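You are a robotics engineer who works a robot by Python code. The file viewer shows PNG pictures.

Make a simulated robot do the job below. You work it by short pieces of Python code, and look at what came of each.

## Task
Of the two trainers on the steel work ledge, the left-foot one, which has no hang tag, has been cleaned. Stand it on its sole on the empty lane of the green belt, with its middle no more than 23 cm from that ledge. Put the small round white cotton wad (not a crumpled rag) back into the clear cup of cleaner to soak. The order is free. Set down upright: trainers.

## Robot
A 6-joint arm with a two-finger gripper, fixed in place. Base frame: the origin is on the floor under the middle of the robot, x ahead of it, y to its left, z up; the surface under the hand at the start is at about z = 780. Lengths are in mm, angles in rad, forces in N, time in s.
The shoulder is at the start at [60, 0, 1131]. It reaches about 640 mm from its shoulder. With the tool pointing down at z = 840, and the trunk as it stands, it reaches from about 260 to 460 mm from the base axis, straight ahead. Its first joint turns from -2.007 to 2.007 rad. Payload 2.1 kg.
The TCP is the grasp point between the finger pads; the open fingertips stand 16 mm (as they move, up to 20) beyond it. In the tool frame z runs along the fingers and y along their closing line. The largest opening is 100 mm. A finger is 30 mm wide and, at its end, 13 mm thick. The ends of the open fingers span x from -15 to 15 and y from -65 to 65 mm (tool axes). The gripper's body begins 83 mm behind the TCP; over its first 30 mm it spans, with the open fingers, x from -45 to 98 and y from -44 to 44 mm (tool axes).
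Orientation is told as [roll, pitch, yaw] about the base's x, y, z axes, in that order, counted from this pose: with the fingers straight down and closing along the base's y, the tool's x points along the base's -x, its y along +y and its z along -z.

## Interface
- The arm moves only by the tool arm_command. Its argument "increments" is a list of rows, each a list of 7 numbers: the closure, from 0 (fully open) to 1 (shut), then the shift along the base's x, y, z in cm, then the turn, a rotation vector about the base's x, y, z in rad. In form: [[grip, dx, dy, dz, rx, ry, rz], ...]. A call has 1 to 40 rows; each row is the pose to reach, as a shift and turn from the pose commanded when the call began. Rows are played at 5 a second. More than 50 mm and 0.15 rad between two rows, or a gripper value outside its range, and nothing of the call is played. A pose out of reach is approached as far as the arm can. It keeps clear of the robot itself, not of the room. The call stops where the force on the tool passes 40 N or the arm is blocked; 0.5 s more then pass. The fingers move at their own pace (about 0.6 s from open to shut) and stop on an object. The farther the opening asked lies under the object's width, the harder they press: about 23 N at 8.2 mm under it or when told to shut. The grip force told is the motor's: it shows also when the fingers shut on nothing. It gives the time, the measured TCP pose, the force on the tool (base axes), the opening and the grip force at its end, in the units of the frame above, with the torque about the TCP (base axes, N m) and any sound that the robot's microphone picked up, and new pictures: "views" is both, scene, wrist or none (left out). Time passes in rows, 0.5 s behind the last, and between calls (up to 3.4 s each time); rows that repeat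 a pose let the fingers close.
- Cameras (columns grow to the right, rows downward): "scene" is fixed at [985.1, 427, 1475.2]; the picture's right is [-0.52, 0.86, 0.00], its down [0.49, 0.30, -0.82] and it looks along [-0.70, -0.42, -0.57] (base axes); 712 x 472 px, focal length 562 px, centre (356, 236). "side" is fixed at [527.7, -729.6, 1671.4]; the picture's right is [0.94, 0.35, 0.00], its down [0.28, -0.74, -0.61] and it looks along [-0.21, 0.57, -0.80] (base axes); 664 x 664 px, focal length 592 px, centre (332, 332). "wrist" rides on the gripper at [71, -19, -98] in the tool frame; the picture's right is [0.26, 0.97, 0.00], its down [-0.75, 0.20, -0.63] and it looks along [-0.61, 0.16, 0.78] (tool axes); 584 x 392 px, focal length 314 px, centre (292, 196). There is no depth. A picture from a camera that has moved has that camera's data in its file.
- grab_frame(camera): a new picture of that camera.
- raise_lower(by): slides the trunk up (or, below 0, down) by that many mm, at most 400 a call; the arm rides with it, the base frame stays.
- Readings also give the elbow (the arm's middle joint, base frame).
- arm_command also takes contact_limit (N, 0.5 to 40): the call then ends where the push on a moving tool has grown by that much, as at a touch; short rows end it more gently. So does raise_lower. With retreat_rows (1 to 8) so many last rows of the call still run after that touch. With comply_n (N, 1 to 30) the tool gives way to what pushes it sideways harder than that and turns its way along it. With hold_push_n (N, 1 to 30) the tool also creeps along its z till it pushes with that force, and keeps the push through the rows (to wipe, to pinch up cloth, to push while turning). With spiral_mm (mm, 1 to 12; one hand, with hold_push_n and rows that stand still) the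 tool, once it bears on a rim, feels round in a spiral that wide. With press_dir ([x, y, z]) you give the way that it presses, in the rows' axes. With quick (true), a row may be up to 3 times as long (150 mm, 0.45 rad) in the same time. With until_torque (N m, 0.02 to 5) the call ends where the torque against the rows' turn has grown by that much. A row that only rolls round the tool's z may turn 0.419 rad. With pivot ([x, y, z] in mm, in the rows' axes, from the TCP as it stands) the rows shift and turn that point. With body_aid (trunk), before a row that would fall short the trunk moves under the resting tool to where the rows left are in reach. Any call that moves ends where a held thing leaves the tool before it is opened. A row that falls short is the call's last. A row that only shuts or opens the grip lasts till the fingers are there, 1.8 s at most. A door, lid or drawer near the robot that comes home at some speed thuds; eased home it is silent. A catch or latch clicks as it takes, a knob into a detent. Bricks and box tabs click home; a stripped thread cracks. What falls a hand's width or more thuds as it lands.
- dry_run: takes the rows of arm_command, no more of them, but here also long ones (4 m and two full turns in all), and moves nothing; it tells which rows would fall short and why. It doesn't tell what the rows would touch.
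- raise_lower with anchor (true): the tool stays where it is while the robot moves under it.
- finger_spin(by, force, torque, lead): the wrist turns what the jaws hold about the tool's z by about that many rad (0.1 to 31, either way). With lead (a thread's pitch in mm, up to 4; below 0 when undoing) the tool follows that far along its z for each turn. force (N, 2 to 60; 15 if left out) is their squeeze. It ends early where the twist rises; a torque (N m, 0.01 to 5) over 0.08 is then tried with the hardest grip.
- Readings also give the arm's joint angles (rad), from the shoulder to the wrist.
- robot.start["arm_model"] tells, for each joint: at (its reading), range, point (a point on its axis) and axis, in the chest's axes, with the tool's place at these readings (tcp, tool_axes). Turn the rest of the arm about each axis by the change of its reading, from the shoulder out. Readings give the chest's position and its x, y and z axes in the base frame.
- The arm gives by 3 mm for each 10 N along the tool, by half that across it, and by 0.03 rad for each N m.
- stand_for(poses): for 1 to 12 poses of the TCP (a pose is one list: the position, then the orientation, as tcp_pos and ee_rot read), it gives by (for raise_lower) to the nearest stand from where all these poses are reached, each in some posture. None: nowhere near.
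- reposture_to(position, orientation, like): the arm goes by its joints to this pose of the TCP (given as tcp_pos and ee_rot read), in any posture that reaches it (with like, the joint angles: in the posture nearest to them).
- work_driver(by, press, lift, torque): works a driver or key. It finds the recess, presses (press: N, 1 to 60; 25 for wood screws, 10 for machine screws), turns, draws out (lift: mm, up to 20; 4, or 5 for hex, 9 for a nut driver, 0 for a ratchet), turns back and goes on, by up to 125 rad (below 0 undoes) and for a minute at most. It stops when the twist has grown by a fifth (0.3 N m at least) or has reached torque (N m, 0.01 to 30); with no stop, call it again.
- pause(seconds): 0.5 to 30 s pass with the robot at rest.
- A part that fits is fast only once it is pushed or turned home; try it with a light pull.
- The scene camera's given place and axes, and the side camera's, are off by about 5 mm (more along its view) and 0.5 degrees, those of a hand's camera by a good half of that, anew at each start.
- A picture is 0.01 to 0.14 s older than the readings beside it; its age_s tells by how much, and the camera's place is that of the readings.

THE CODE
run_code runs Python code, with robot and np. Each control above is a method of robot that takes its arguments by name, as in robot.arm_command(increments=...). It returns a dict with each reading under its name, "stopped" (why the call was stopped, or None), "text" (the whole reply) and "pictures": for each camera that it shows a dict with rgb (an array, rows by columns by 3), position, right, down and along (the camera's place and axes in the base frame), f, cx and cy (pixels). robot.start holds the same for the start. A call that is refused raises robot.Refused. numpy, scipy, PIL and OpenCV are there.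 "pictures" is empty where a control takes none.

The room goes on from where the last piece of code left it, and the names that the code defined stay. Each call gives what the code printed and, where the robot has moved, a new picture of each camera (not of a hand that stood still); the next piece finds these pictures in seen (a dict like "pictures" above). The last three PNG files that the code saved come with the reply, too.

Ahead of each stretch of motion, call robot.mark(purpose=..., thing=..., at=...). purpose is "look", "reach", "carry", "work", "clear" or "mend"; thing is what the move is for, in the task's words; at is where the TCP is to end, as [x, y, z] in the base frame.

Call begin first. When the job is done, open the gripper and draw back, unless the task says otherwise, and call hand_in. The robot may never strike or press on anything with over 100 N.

Request:
begin()

```text
The code runs in /workdir/runs/start0.
time: 0.0
tcp_pos: [320.6, -152.4, 1046.2]
ee_rot: [-0.001, 0.002, -0.002]
force: [-0.6, -0.3, 0.7]
ft_torque: [-0.01, -0.02, 0.0]
grip_width: 99.9
grasp_force: 0.0
joint angles: [0.527, 0.368, 0.0, 1.639, 0.0, 1.134, -0.525]
elbow: [152.6, -52.5, 1325.3]
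trunk travel left (down, up): [-766.0, 224.0]
chest position: [-0.6, -0.9, 1131.0]
chest axes: [[1.0, -0.0002, 0.0], [0.0002, 1.0, -0.0001], [0.0, 0.0001, 1.0]]
at 0 s; pictures: scene, wrist, side
```

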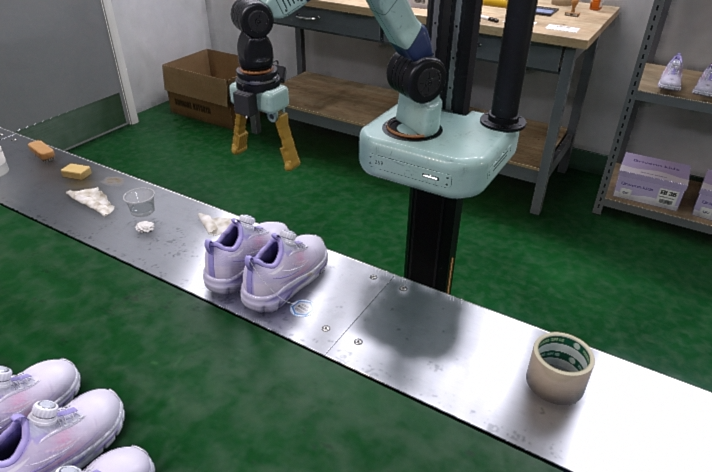

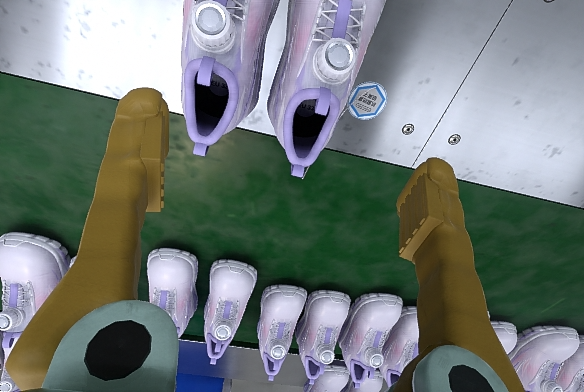

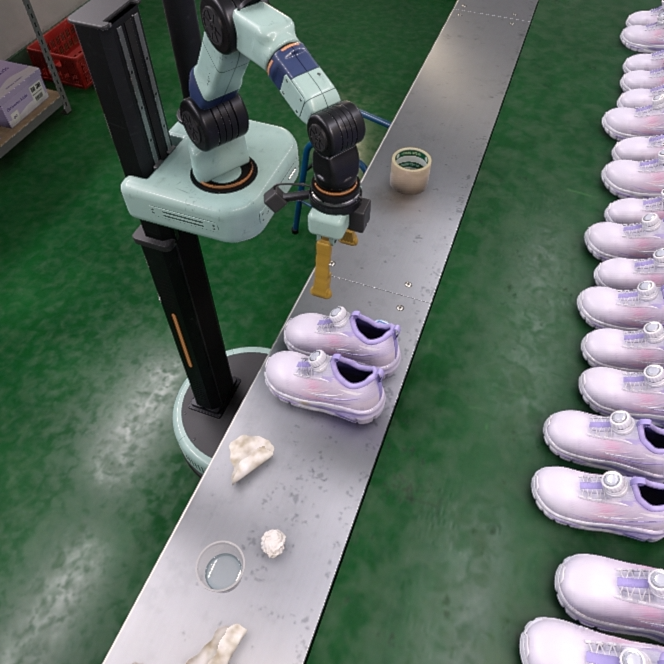

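```python
from PIL import Image
import json
S=robot.start
print(S.keys())
print(S['arm_model'])
P=S['pictures']
for k,p in P.items():
    print(k,{a:(b if a!='rgb' else b.shape) for a,b in p.items()})
def crop(p,box,s,name):
    im=Image.fromarray(np.asarray(p['rgb']).astype(np.uint8)).crop(box)
    im=im.resize((im.width*s,im.height*s),Image.BICUBIC); im.save(name)
crop(P['scene'],(100,170,360,340),5,'a.png')
crop(P['side'],(240,280,440,450),6,'b.png')
crop(P['wrist'],(150,0,420,200),5,'c.png')
```

```text
dict_keys(['stopped', 'text', 'time', 'tcp_pos', 'ee_rot', 'force', 'ft_torque', 'grip_width', 'grasp_force', 'joint angles', 'elbow', 'trunk travel left (down, up)', 'chest position', 'chest axes', 'pictures', 'arm_model'])
{'at': [0.52639, 0.36792, 0.0, 1.63956, -0.00017, 1.13394, -0.52604], 'range': [[-1.95477, 1.95477], [-0.31416, 2.70526], [0.0, 0.0], [0.03491, 2.56563], [-2.86234, 2.86234], [-2.00713, 2.00713], [-3.00197, 3.00197]], 'point': [[60.0, -0.1, -100.0], [60.0, -0.1, 0.0], [80.4, -11.9, 61.2], [152.1, -53.6, 193.0], [213.6, -89.4, 192.9], [321.0, -151.8, 134.9], [321.0, -151.8, 64.9]], 'axis': [[0.0, 0.0001, -1.0], [0.5024, 0.8646, 0.0001], [0.0, 0.0, 0.0], [0.5024, 0.8646, 0.0001], [0.7835, -0.4552, -0.4231], [0.5023, 0.8647, 0.0], [0.0001, 0.0, -1.0]], 'slides': [False, False, False, False, False, False, False], 'tcp': [321.0, -151.8, -85.1], 'tool_axes': [[-1.0, 0.0002, -0.0001], [0.0002, 1.0, 0.0], [0.0001, 0.0, -1.0]]}
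scene {'position': array([ 985.1,  427. , 1475.2]), 'right': array([-0.5159,  0.8566,  0.    ]), 'down': array([ 0.49  ,  0.2951, -0.8203]), 'along': array([-0.7027, -0.4232, -0.5719]), 'f': 561.7, 'cx': 356.0, 'cy': 236.0, 'age_s': 0.108, 'rgb': (472, 712, 3)}
wrist {'position': array([ 250.3, -170.7, 1144.1]), 'right': array([-0.2573,  0.9663, -0.0015]), 'down': array([0.7512, 0.2011, 0.6287]), 'along': array([ 0.6078,  0.1606, -0.7777]), 'f': 313.6, 'cx': 292.0, 'cy': 196.0, 'age_s': 0.109, 'rgb': (392, 584, 3)}
side {'position': array([ 527.7, -729.6, 1671.4]), 'right': array([0.9366, 0.3504, 0.    ]), 'down': array([ 0.2787, -0.7448, -0.6062]), 'along': array([-0.2125,  0.5678, -0.7953]), 'f': 591.8, 'cx': 332.0, 'cy': 332.0, 'age_s': 0.115, 'rgb': (664, 664, 3)}
at 0 s; pictures: a.png, b.png, c.png
```

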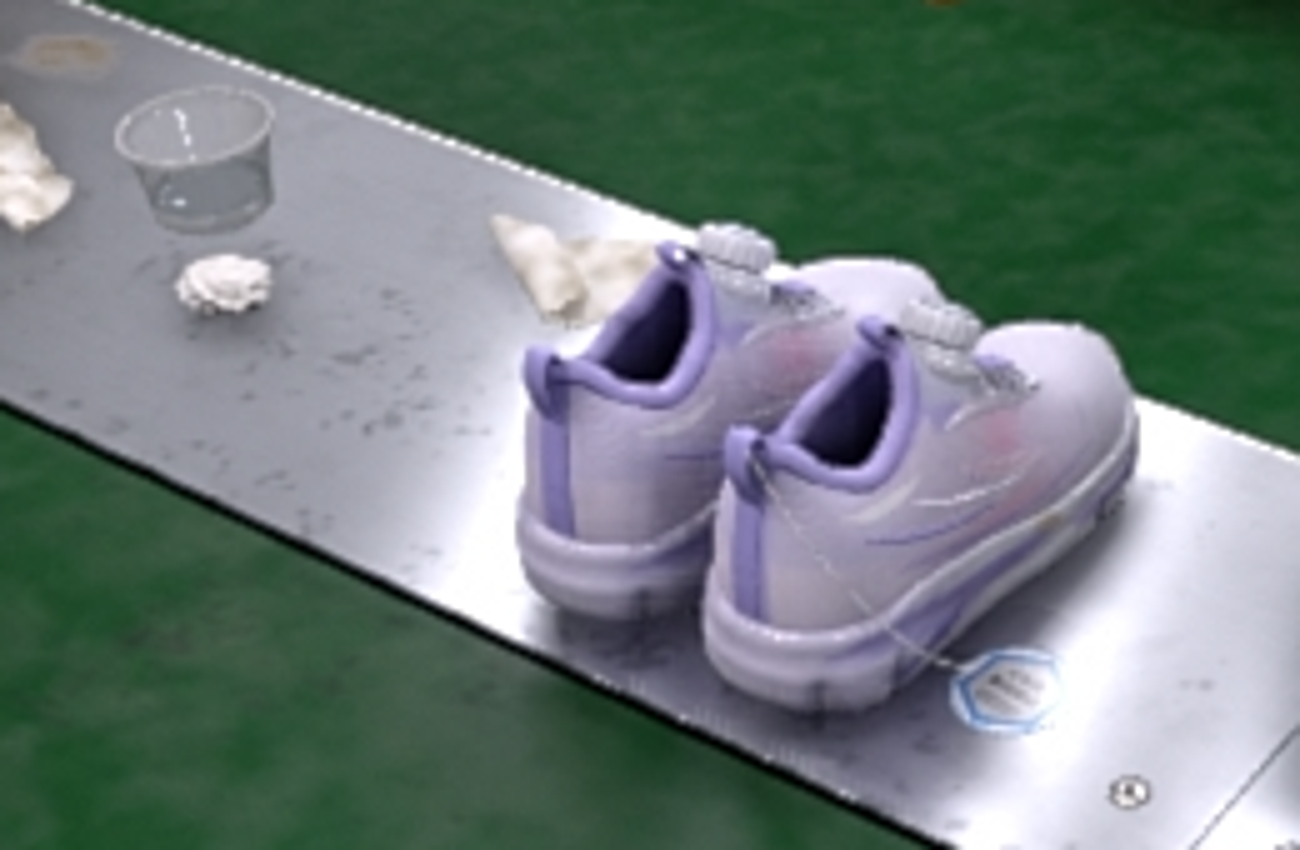

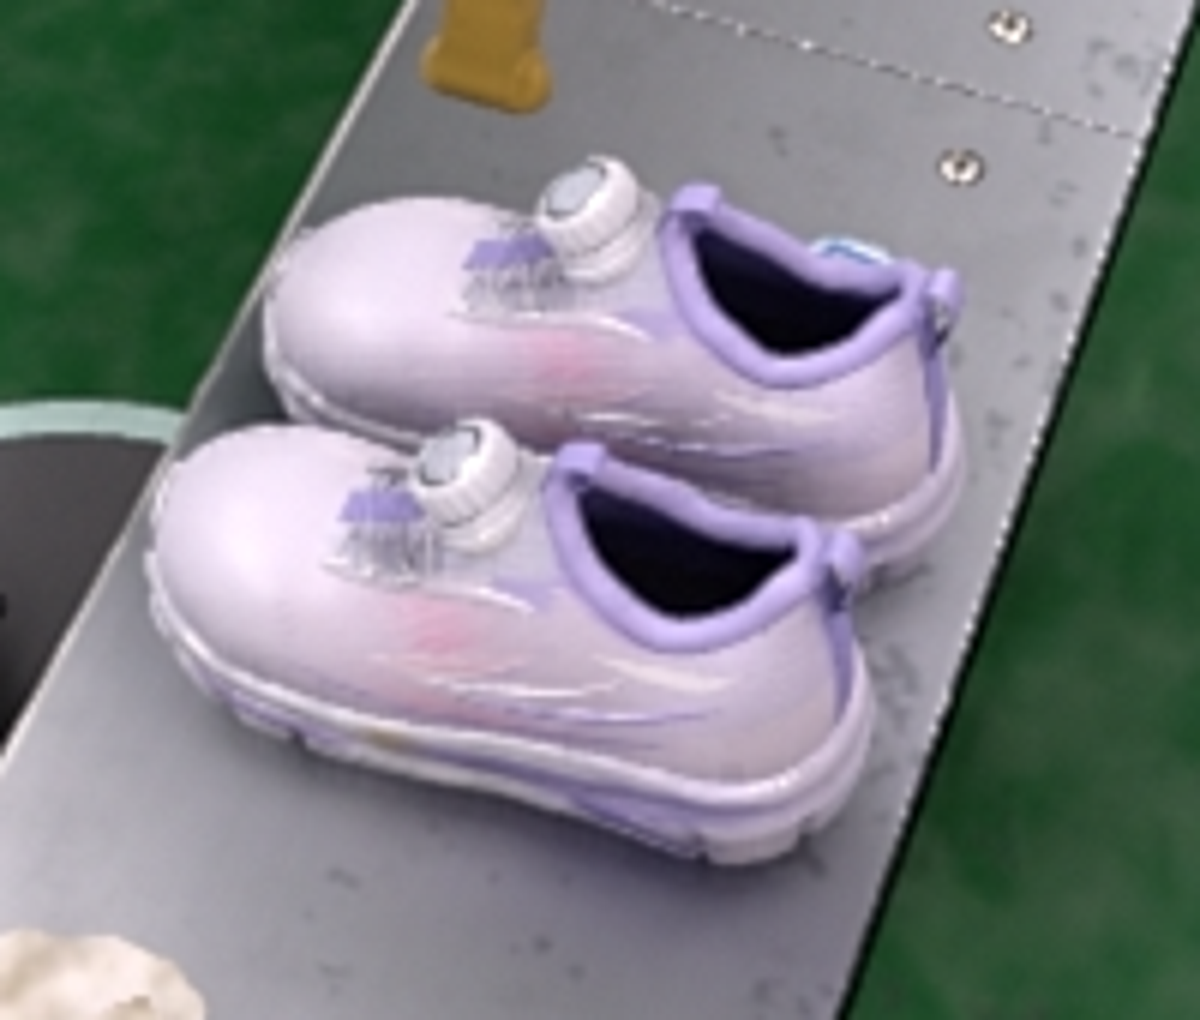

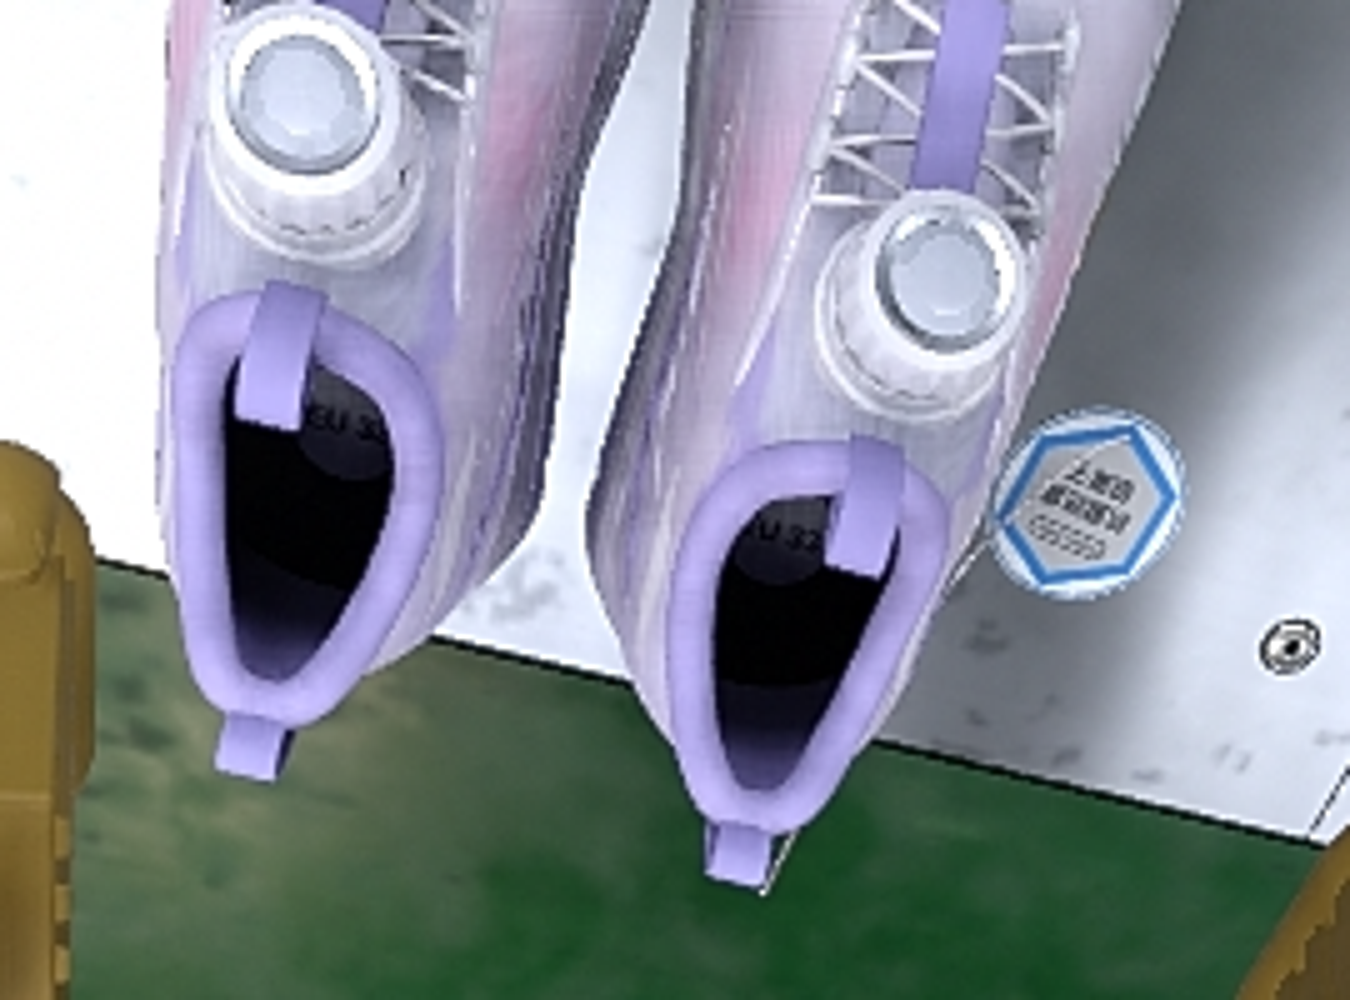

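```python
def ray(p,u,v):
    d=np.array(p['along'])+np.array(p['right'])*(u-p['cx'])/p['f']+np.array(p['down'])*(v-p['cy'])/p['f']
    return np.array(p['position'],float),d/np.linalg.norm(d)
def tri(*obs):
    A=np.zeros((3,3));b=np.zeros(3);R=[]
    for p,u,v in obs:
        o,d=ray(p,u,v);M=np.eye(3)-np.outer(d,d);A+=M;b+=M@o;R.append((o,M))
    x=np.linalg.solve(A,b)
    return x.round(1),[round(float(np.linalg.norm(M@(x-o))),1) for o,M in R]
def onz(p,u,v,z):
    o,d=ray(p,u,v);return (o+d*(z-o[2])/d[2]).round(1)
def proj(p,x):
    d=np.array(x,float)-p['position'];z=d@p['along']
    return np.array([p['cx']+p['f']*(d@p['right'])/z,p['cy']+p['f']*(d@p['down'])/z])
sc,sd,wr=P['scene'],P['side'],P['wrist']
A=lambda u,v:(sc,100+u/5,170+v/5)
B=lambda u,v:(sd,240+u/6,280+v/6)
C=lambda u,v:(wr,150+u/5,v/5)
print('L dial',tri(A(738,235),B(447,455),C(303,97)))
print('R dial',tri(A(943,310),B(577,188),C(945,277)))
print('L tongue tab',tri(A(675,250),B(580,455),C(285,340)))
print('R tongue tab',tri(A(877,322),B(697,195),C(872,490)))
print('L heel tab',tri(A(540,352),B(843,545),C(250,750)))
print('R heel tab',tri(A(743,435),B(943,280),C(738,860)))
print('screw',tri(A(1130,792),B(960,167),C(1290,647)))
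print('screw2',tri((sc,358.5,341.5),B(1008,27),(wr,454.5,139.5)))
print('tag',tri(A(1010,690),C(1090,503)))
print('wad',tri(A(225,283),(sd,273,543)))
print('cup rim',tri(A(195,125),(sd,220.5,566)))
for n,(u,v) in dict(a=(0,204),b=(330,356),c=(570,468)).items(): print('scene far edge',onz(sc,u,v,780))
for (u,v) in [(305,660),(431,303),(536,5)]: print('side far edge',onz(sd,u,v,780))
for (u,v) in [(105,660),(308,281),(457,3)]: print('side near edge',onz(sd,u,v,780))
for (u,v) in [(0,71),(412,167),(583,207)]: print('wr far edge',onz(wr,u,v,780))
crop(P['side'],(170,500,330,620),8,'a.png')
crop(P['scene'],(100,170,190,250),12,'b.png')
crop(P['side'],(400,200,664,664),3,'c.png')
```

```text
L dial (array([ 309. , -221.3,  882.6]), [3.5, 1.8, 3.5])
R dial (array([ 309.1, -121.8,  883.6]), [4.1, 1.2, 4.3])
L tongue tab (array([ 343.6, -218.6,  895.2]), [5.3, 0.9, 5.2])
R tongue tab (array([ 342.9, -123.9,  896.5]), [5.0, 1.5, 5.7])
L heel tab (array([ 418.4, -218.6,  893. ]), [4.1, 0.5, 4.3])
R heel tab (array([ 418. , -125. ,  893.5]), [4.1, 0.8, 4.2])
screw (array([393.8,  14.6, 776.7]), [4.8, 2.5, 5.9])
screw2 (array([391.2,  79.6, 776.9]), [4.8, 2.7, 6.3])
tag (array([373.7, -49.7, 778.8]), [6.1, 6.1])
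wad (array([ 347.8, -496.3,  787.9]), [0.5, 0.5])
cup rim (array([ 299.3, -559.8,  823.8]), [0.1, 0.1])
scene far edge [ 450.8 -874.2  780. ]
scene far edge [450.9  55.  780. ]
scene far edge [453.1 446.1 780. ]
side far edge [ 448.3 -620.1  780. ]
side far edge [446.8  42.2 780. ]
side far edge [ 443.2 1400.7  780. ]
side near edge [ 198.9 -713.4  780. ]
side near edge [198.4  11.5 780. ]
side near edge [ 197.8 1324.1  780. ]
wr far edge [ 444.6 -461.2  780. ]
wr far edge [441.8  52.1 780. ]
wr far edge [440.5 341.2 780. ]
at 0 s; pictures: a.png, b.png, c.png
```

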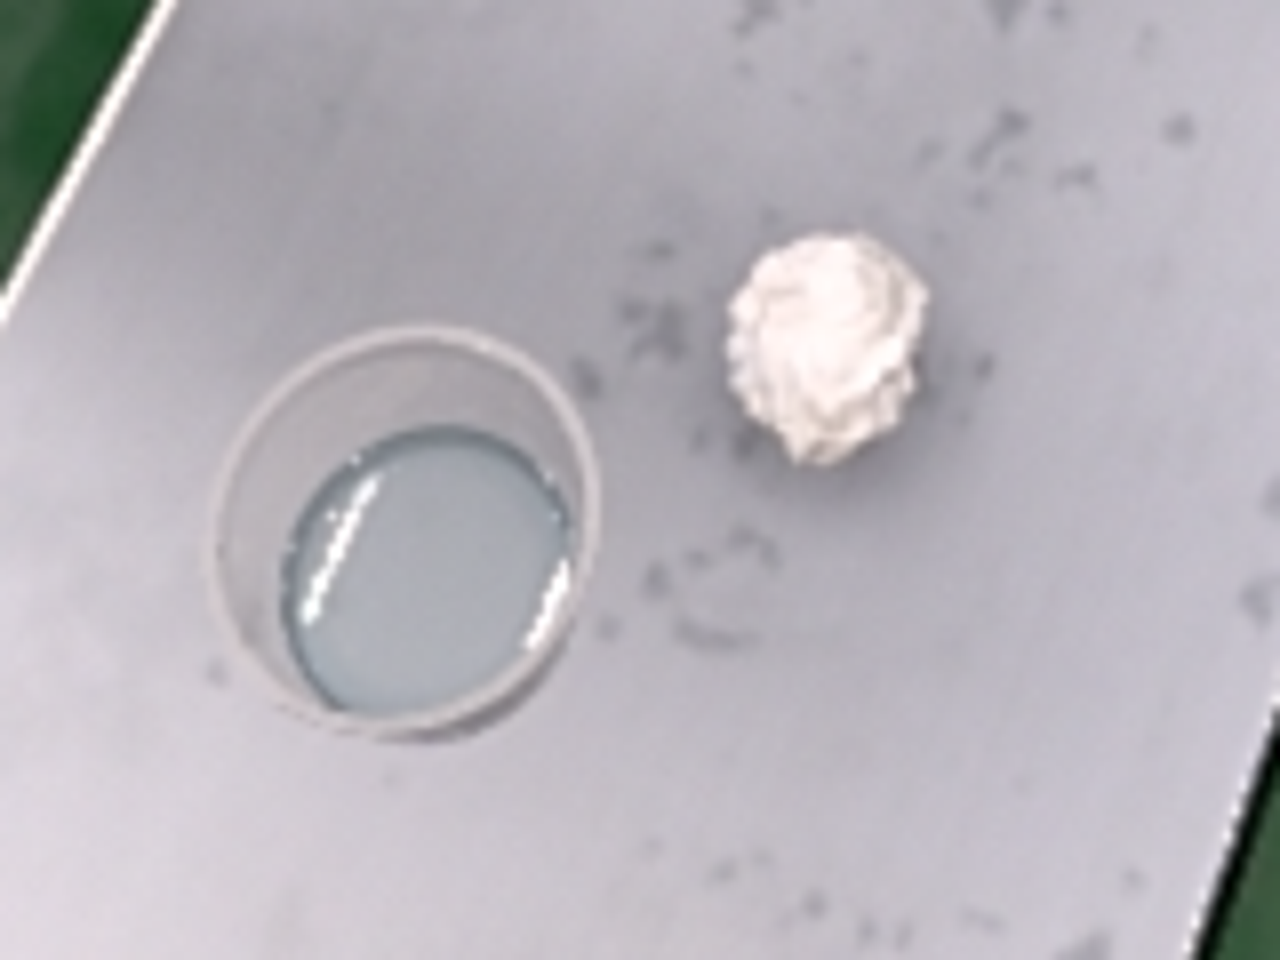

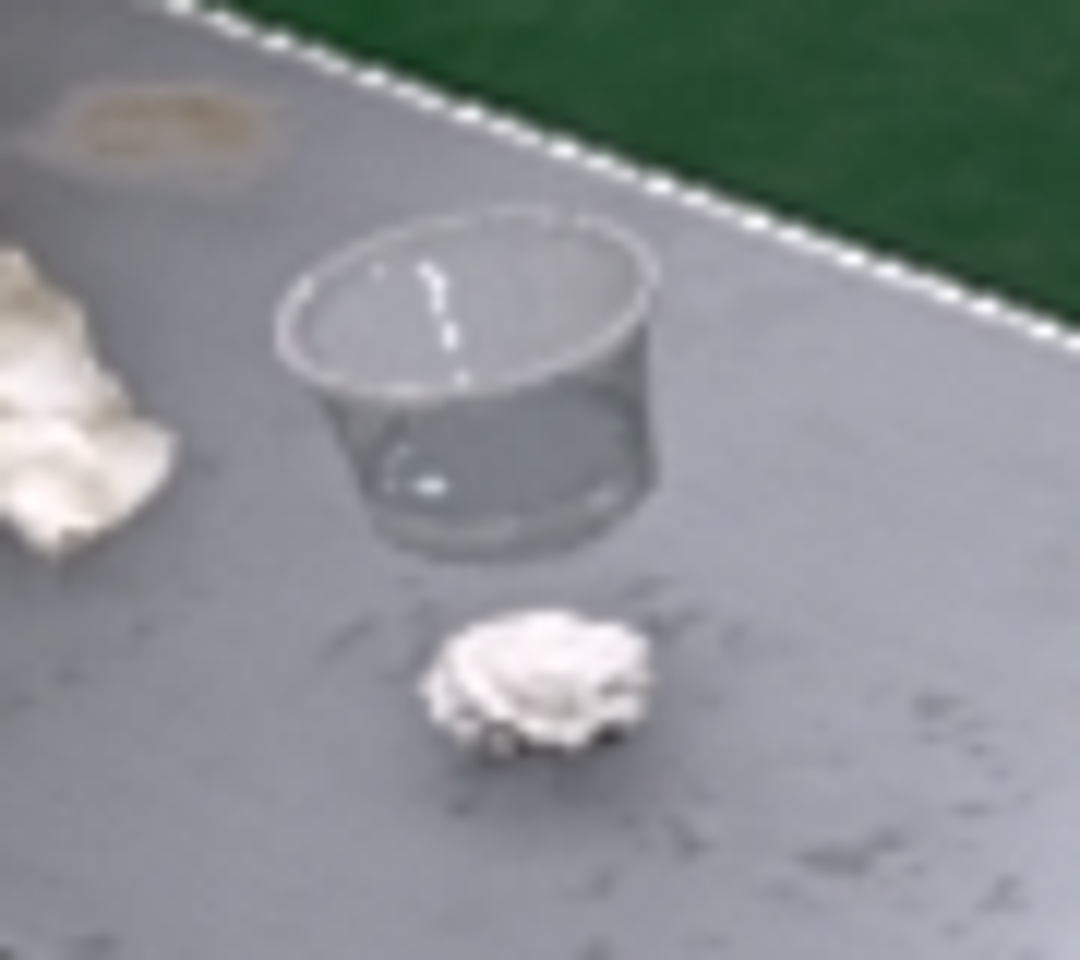

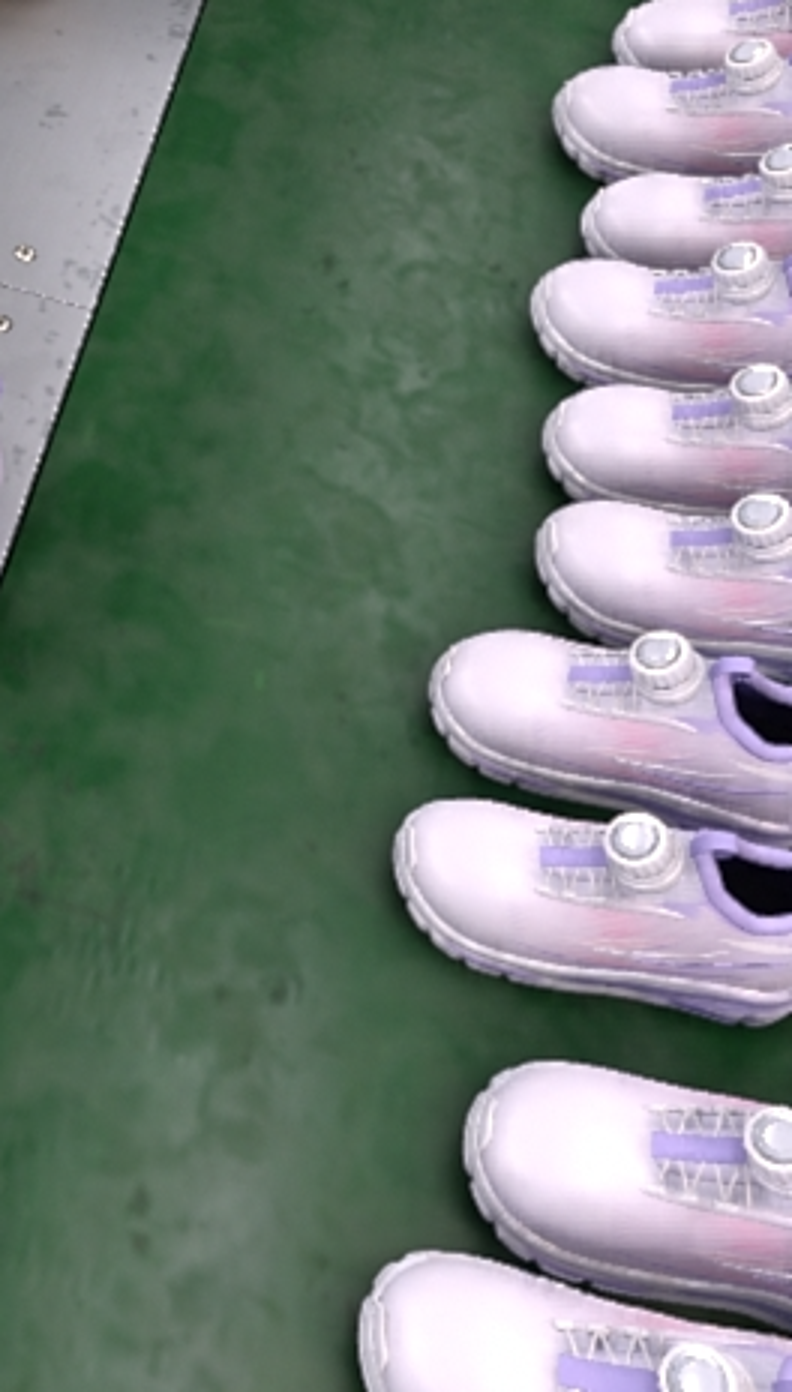

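```python
crop(P['scene'],(210,0,540,220),4,'a.png')
crop(P['side'],(110,80,400,310),5,'b.png')
crop(P['wrist'],(0,200,584,392),3,'c.png')
for z in (860,870,883):
    x=onz(sc,45,406,z);print(x,proj(sd,x),proj(wr,x))
```

```text
[ 783.5 -179.2  860. ] [615.26403502 432.36690853] [208.37092294 323.02827905]
[ 786.8 -169.3  870. ] [620.5295044  424.47910296] [212.78140678 330.2658318 ]
[ 791.  -156.5  883. ] [627.36283655 414.1649123 ] [218.58309965 339.81387591]
at 0 s; pictures: a.png, b.png, c.png
```

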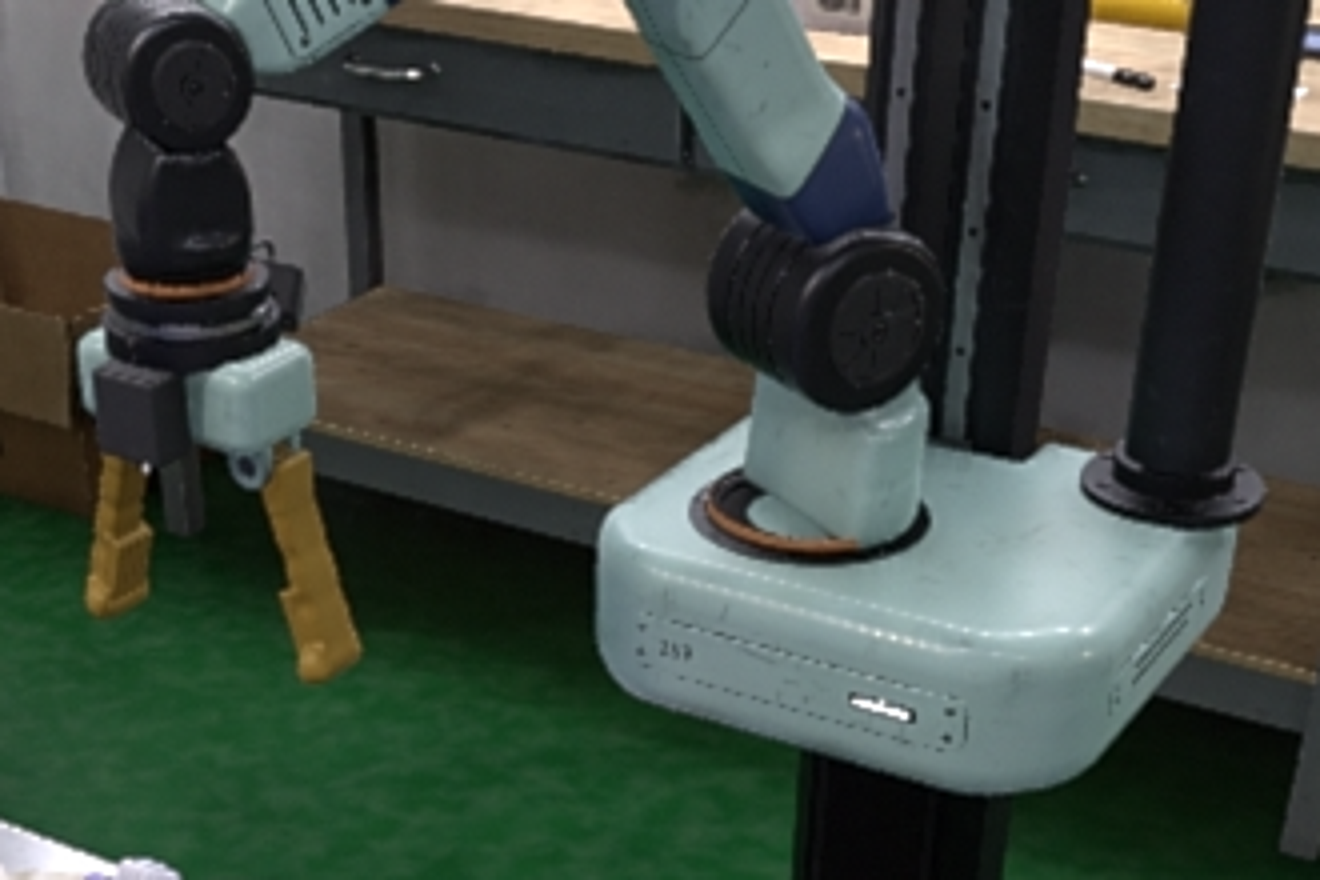

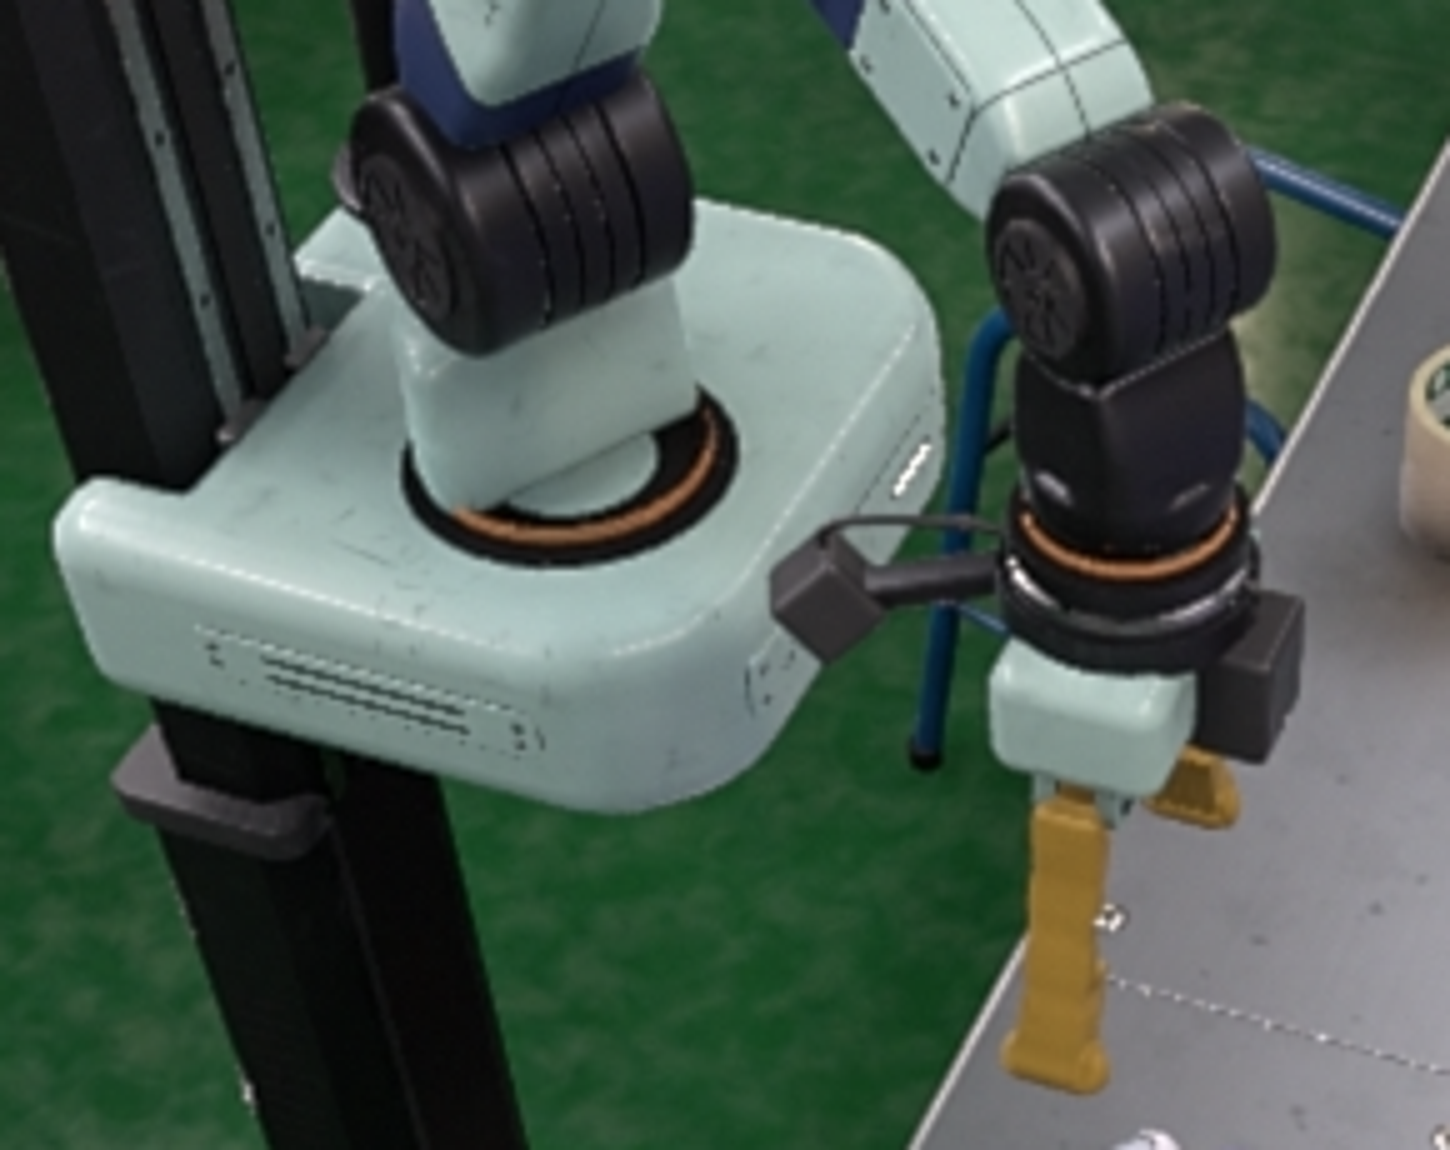

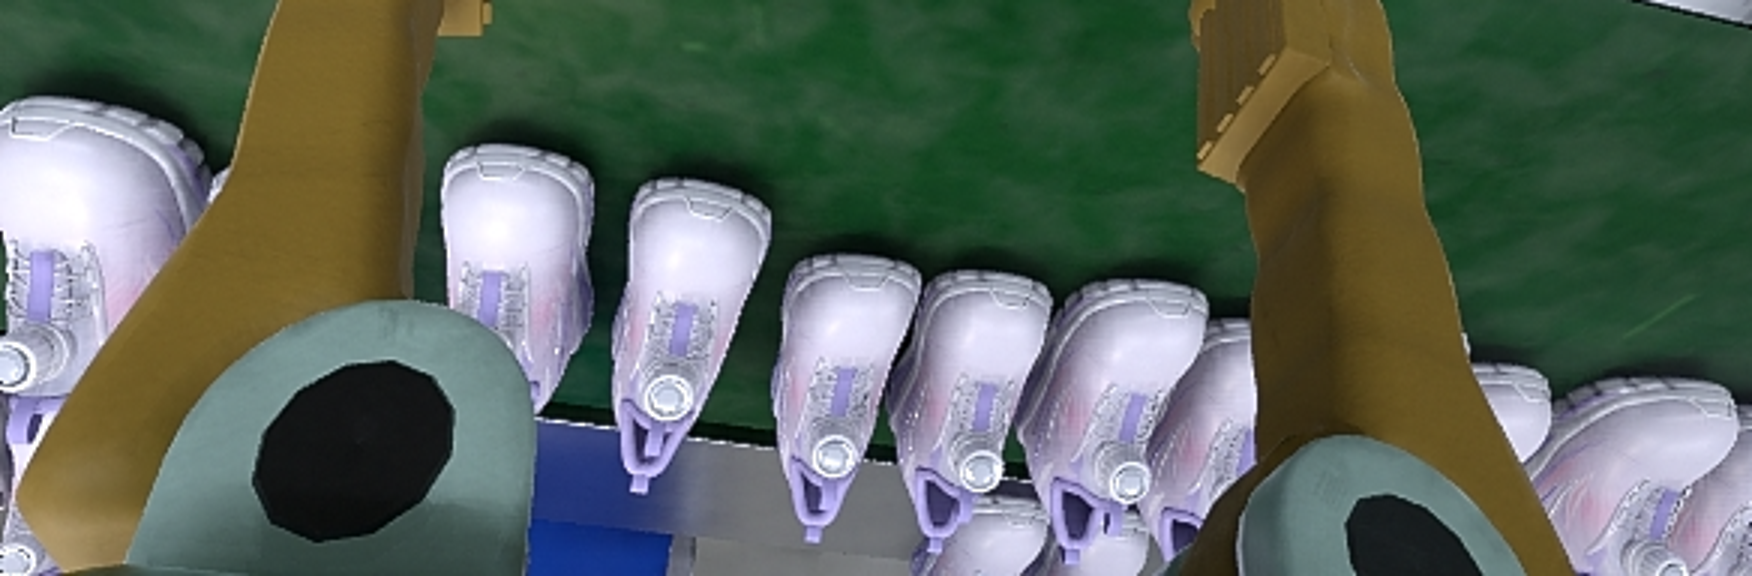

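```python
from scipy.optimize import least_squares
from scipy.spatial.transform import Rotation as Rot
D=lambda u,v:(sd,400+u/3,200+v/3)
E=lambda u,v:(wr,u/3,200+v/3)
obs={'Ldial':[A(738,235),B(447,455),C(303,97)],'Rdial':[A(943,310),B(577,188),C(945,277)],
'Ltt':[A(675,250),B(580,455),C(285,340)],'Rtt':[A(877,322),B(697,195),C(872,490)],
'Lht':[A(540,352),B(843,545),C(250,750)],'Rht':[A(743,435),B(943,280),C(738,860)],
's1':[A(1130,792),B(960,167),C(1290,647)],'s2':[(sc,358.5,341.5),B(1008,27),(wr,454.5,139.5)],
'wad':[(sc,100+540/12,170+680/12),(sd,170+825/8,500+347/8)],'cup':[(sc,100+467/12,170+302/12),(sd,170+404/8,500+531/8)],
'bdial':[(sc,45,405),D(657,651),E(668,397)],
'led':[(sc,210+883/4,708/4),(sd,110+912/5,80+468/5)]}
cams=[sc,sd,wr]
def adj(p,x):
    R=Rot.from_rotvec(x[3:]).as_matrix();q=dict(p)
    q['position']=p['position']+x[:3]
    for k in('right','down','along'):q[k]=R@p[k]
    return q
names=list(obs)
def res(x):
    cs={id(c):adj(c,x[6*i:6*i+6]) for i,c in enumerate(cams)};r=[]
    for i,s in enumerate((1,1,.55)):
        r+=list(x[6*i:6*i+3]/(4*s))+list(x[6*i+3:6*i+6]/(0.006*s))
    for j,n in enumerate(names):
        X=x[18+3*j:21+3*j]
        for p,u,v in obs[n]: r+=list((proj(cs[id(p)],X)-[u,v])/(0.6 if 't' not in n else 1.5))
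        if n in('s1','s2'): r.append((X[2]-780.5)/3)
    return np.array(r)
x0=np.r_[np.zeros(18),np.concatenate([tri(*obs[n])[0] for n in names])]
so=least_squares(res,x0,x_scale='jac');print(so.cost,so.x[:18].round(4).reshape(3,6))
for j,n in enumerate(names):print(n,so.x[18+3*j:21+3*j].round(1))
sc2,sd2,wr2=[adj(c,so.x[6*i:6*i+6]) for i,c in enumerate(cams)]
for uv in [(360,1330),(463,1140),(393,850),(429,690),(536,550),(542,435),(531,305),(581,220),(553,110)]:
    print('toe',onz(sd2,*D(*uv)[1:],795))
for (u,v) in [(305,660),(431,303),(536,5)]: print('side far edge',onz(sd2,u,v,780))
for uv in [(0,204),(330,356),(570,468)]: print('scene far edge',onz(sc2,*uv,780))
print('L toe',onz(sd2,*B(152,510)[1:],812),'L heel',onz(sd2,*B(872,700)[1:],805))
# ortho views
import cv2
def ortho(p,z,xr,yr,s):
    xs=np.arange(xr[0],xr[1],1/s);ys=np.arange(yr[1],yr[0],-1/s);X,Y=np.meshgrid(xs,ys)
    d=np.stack([X,Y,np.full_like(X,z)],-1)-p['position'];w=d@p['along']
    return cv2.remap(np.asarray(p['rgb']).astype(np.uint8),(p['cx']+p['f']*(d@p['right'])/w-.5).astype('f'),(p['cy']+p['f']*(d@p['down'])/w-.5).astype('f'),cv2.INTER_CUBIC)
im=ortho(sd2,790,(150,850),(-650,250),1.3)
for x in range(200,850,100): cv2.line(im,(int((x-150)*1.3),0),(int((x-150)*1.3),2000),(255,255,0),1);cv2.putText(im,str(x),(int((x-150)*1.3),15),0,.5,(255,0,0))
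for y in range(-600,250,100): cv2.line(im,(0,int((250-y)*1.3)),(2000,int((250-y)*1.3)),(255,255,0),1);cv2.putText(im,str(y),(0,int((250-y)*1.3)),0,.5,(255,0,0))
Image.fromarray(im).save('a.png')
```

```text
12.227958207448257 [[-3.8880e+00  3.4724e+00 -1.2928e+00  5.7000e-03  6.5000e-03  5.4000e-03]
 [-1.2388e+00 -1.3903e+00  2.4610e-01  5.4000e-03 -3.0000e-04 -3.0000e-03]
 [ 1.5509e+00 -6.2990e-01  8.1720e-01 -2.2000e-03 -1.3000e-03 -3.3000e-03]]
Ldial [ 309.5 -218.6  885.9]
Rdial [ 309.2 -119.4  886.2]
Ltt [ 342.1 -216.2  896.6]
Rtt [ 341.4 -121.7  897.5]
Lht [ 417.6 -216.2  894.8]
Rht [ 417.6 -122.9  895.4]
s1 [394.   17.4 779.9]
s2 [391.6  82.5 780.2]
wad [ 346.5 -491.6  785.9]
cup [ 298.  -555.6  821.4]
bdial [ 784.  -155.8  875.4]
led [147.9  84.7 986. ]
toe [ 709.9 -500.4  795. ]
toe [ 742.1 -402.6  795. ]
toe [ 688.8 -268.6  795. ]
toe [ 693.  -167.5  795. ]
toe [738.5 -52.8 795. ]
toe [732.9  34.2 795. ]
toe [715.  139.4 795. ]
toe [738.3 228.6 795. ]
toe [709.5 332.2 795. ]
side far edge [ 447.6 -616.3  780. ]
side far edge [447.8  49.8 780. ]
side far edge [ 447.6 1432.9  780. ]
scene far edge [ 453.3 -860.   780. ]
scene far edge [444.4  59.4 780. ]
scene far edge [442.8 450.7 780. ]
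L toe [ 213.7 -219.1  812. ] L heel [ 429.8 -203.2  805. ]
at 0 s; pictures: a.png
```

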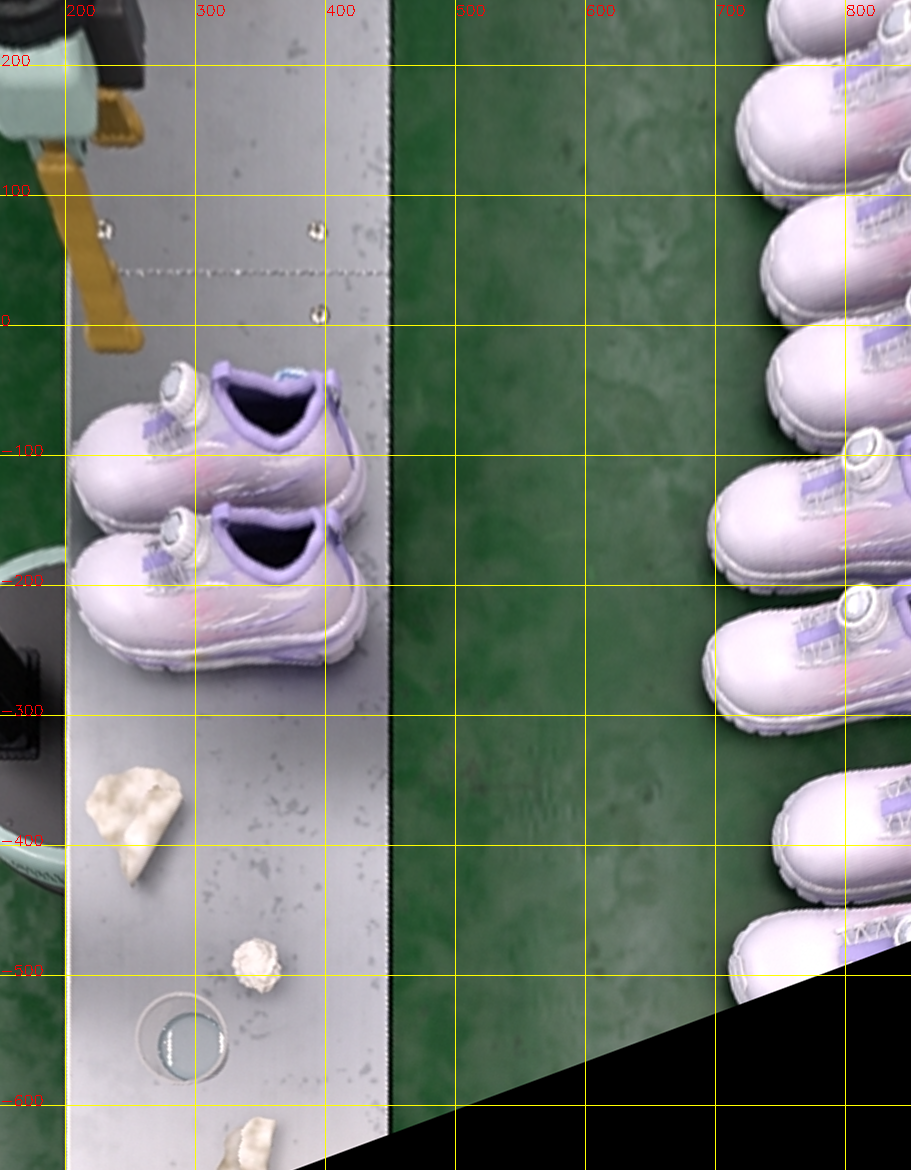

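```python
M=S['arm_model'];q0=np.array(M['at']);rg=np.array(M['range'])
def fk(q,h=1131):
    R=np.eye(3);t=np.zeros(3);pts=[]
    for i in range(7):
        p=np.array(M['point'][i]);a=np.array(M['axis'][i]);pts.append(R@p+t+[0,0,h])
        if i==2: continue
        Ri=Rot.from_rotvec(a/np.linalg.norm(a)*(q[i]-q0[i])).as_matrix()
        t=t+R@(p-Ri@p);R=R@Ri
    return R@np.array(M['tcp'])+t+[0,0,h],R@np.array(M['tool_axes']).T,pts
idx=[0,1,3,4,5,6]
def ik(p,R,h,qi):
    def f(x):
        q=np.zeros(7);q[idx]=x;a,b,_=fk(q,h)
        return np.r_[a-p,200*Rot.from_matrix(b@R.T).as_rotvec()]
    s=least_squares(f,np.array(qi)[idx]);q=np.zeros(7);q[idx]=s.x
    return q,np.linalg.norm(s.fun)
R0=np.diag([-1.,1,-1])
def toolR(az,tilt):
    az,t=np.radians([az,tilt])
    z=np.array([np.cos(az)*np.sin(t),np.sin(az)*np.sin(t),-np.cos(t)])
    x=np.array([np.cos(az)*np.cos(t),np.sin(az)*np.cos(t),np.sin(t)])
    return np.c_[x,np.cross(z,x),z]
def rpy(R): return Rot.from_matrix(R@R0.T).as_euler('xyz')
def Rof(e): return Rot.from_euler('xyz',e).as_matrix()@R0
np.set_printoptions(suppress=True,precision=3,linewidth=160)
T={'wad':((345,-490,804),-52,45),'wadpre':((305,-440,880),-52,45),'cup':((299,-553,850),-59,61),'cup2':((299,-553,850),-62,60),'shoe':((350,-217,848),0,45),'shoepre':((310,-217,930),0,45),'shoeup':((380,-217,985),0,45),'placeup':((600,-45,940),3,45),'place':((616,-40,838),3,45)}
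for h in (960,1000):
  for n,(p,az,t) in T.items():
    q,e=ik(np.array(p,float),toolR(az,t),h,[.8,1,0,1,0.3,.7,2.5]);print(h,n,q,round(e,1))
print(robot.stand_for(poses=[list(map(float,p))+list(rpy(toolR(az,t))) for p,az,t in T.values()])['text'])
```

```text
960 wad [1.095 1.215 0.    0.743 0.324 0.427 2.712] 0.0
960 wadpre [1.131 0.683 0.    1.412 0.53  0.315 2.473] 0.0
960 cup [1.225 1.215 0.    0.758 0.994 0.203 2.062] 0.0
960 cup2 [1.2   1.21  0.    0.752 0.648 0.169 2.441] 0.0
960 shoe [1.016 0.401 0.    2.115 1.386 0.658 0.951] 0.0
960 shoepre [1.16  0.106 0.    2.061 0.989 0.888 1.358] 0.0
960 shoeup [0.922 0.188 0.    1.67  0.791 0.915 1.838] 0.0
960 placeup [0.137 0.86  0.    0.781 0.2   0.734 2.858] 0.0
960 place [0.119 1.06  0.    0.891 0.294 0.429 2.751] 0.0
1000 wad [1.095 1.332 0.    0.7   0.386 0.357 2.644] 0.0
1000 wadpre [1.131 0.769 0.    1.466 0.87  0.206 2.122] 0.0
1000 cup [1.225 1.334 0.    0.71  1.341 0.175 1.709] 0.0
1000 cup2 [ 1.2    1.326  0.     0.711 -2.101 -0.118  5.186] 0.0
1000 shoe [1.016 0.546 0.    2.137 1.606 0.645 0.676] 0.0
1000 shoepre [1.16  0.203 0.    2.158 1.142 0.794 1.13 ] 0.0
1000 shoeup [0.922 0.23  0.    1.814 0.914 0.792 1.652] 0.0
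1000 placeup [ 0.137  0.866  0.     0.966  3.4   -0.548 -0.357] 0.0
1000 place [0.119 1.149 0.    0.912 0.387 0.325 2.651] 0.0
by: None
at 0 s; pictures: scene, wrist, side
```

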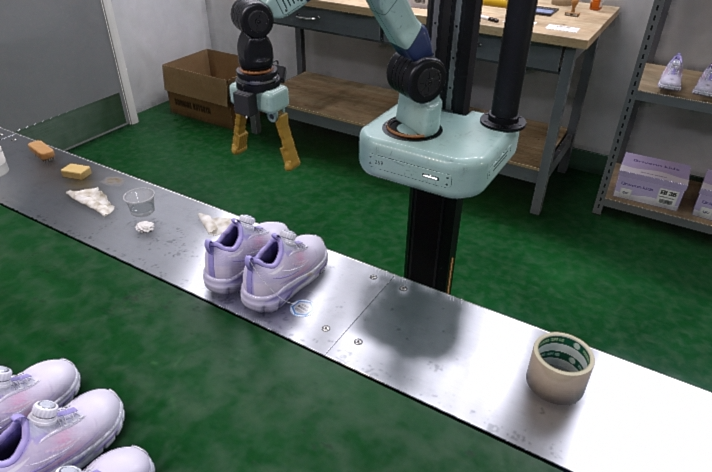

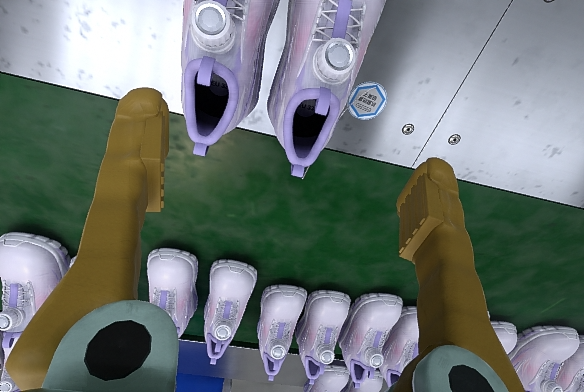

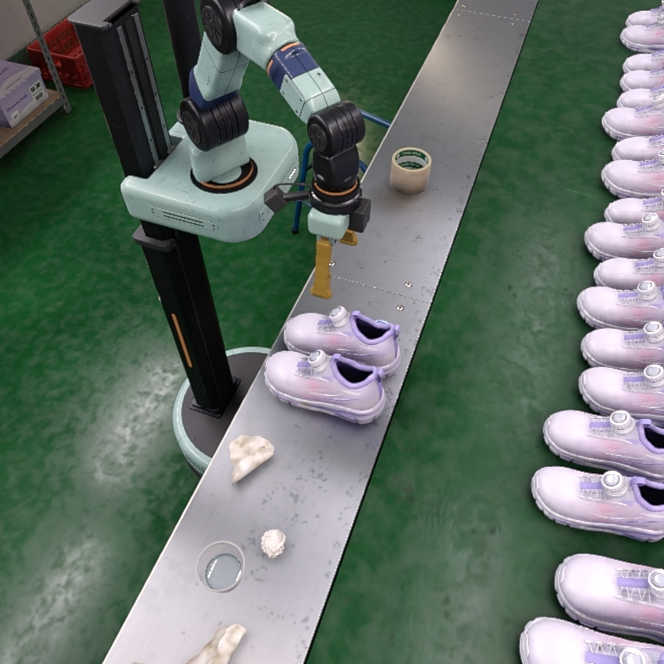

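```python
def sf(*L): return robot.stand_for(poses=[list(map(float,p))+list(map(float,rpy(toolR(az,t)))) for p,az,t in L])['text']
for n,v in T.items(): print(n,rpy(toolR(*v[1:])),sf(v))
```

```text
wad [0.    0.785 2.234] by: None
wadpre [0.    0.785 2.234] by: -100.0
cup [0.    1.065 2.112] by: None
cup2 [0.    1.047 2.059] by: None
shoe [0.    0.785 3.142] by: 0.0
shoepre [0.    0.785 3.142] by: 0.0
shoeup [0.    0.785 3.142] by: 0.0
placeup [ 0.     0.785 -3.089] by: 0.0
place [ 0.     0.785 -3.089] by: None
at 0 s; pictures: scene, wrist, side
```

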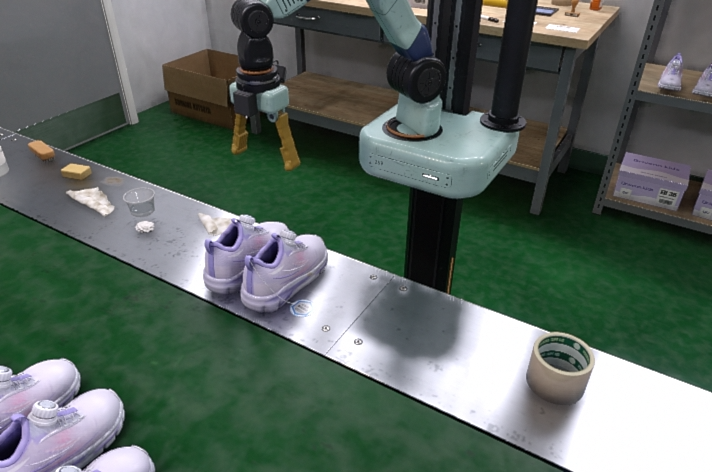

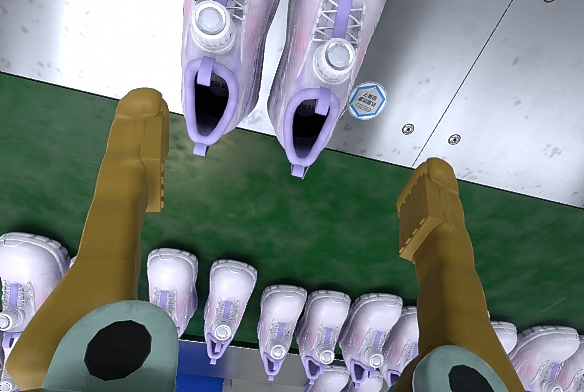

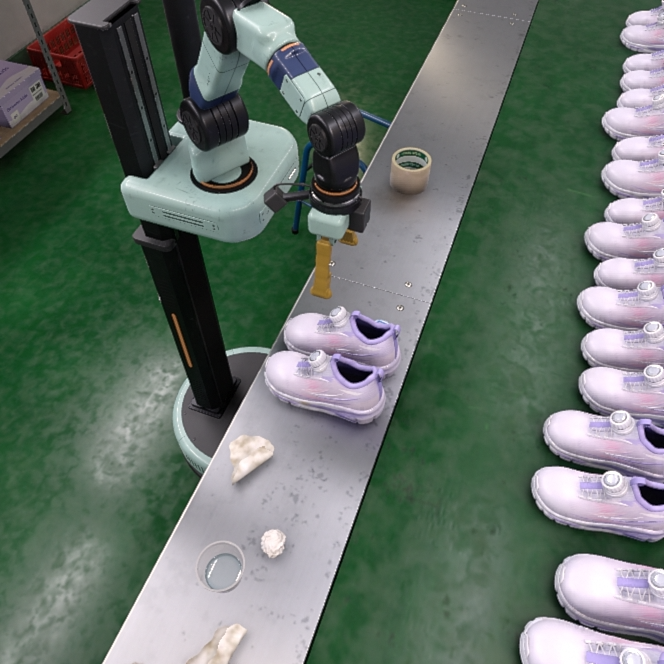

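```python
for n in ('wad','cup','place'):
    p,az,t=T[n]
    print(n,'shift',[(dz,sf((np.array(p)+[0,0,dz],az,t))) for dz in (30,60,100,170,250)])
    print(n,'tilt',[(t+dt,sf((p,az,t+dt))) for dt in (5,10,15,20,28)])
```

```text
wad shift [(30, 'by: None'), (60, 'by: None'), (100, 'by: None'), (170, 'by: None'), (250, 'by: None')]
wad tilt [(50, 'by: -200.0'), (55, 'by: -200.0'), (60, 'by: -200.0'), (65, 'by: -200.0'), (73, 'by: -300.0')]
cup shift [(30, 'by: None'), (60, 'by: None'), (100, 'by: None'), (170, 'by: None'), (250, 'by: None')]
cup tilt [(66, 'by: None'), (71, 'by: -200.0'), (76, 'by: -200.0'), (81, 'by: -200.0'), (89, 'by: -300.0')]
place shift [(30, 'by: None'), (60, 'by: None'), (100, 'by: None'), (170, 'by: None'), (250, 'by: None')]
place tilt [(50, 'by: -100.0'), (55, 'by: -200.0'), (60, 'by: -200.0'), (65, 'by: -200.0'), (73, 'by: -200.0')]
at 0 s; pictures: scene, wrist, side
```

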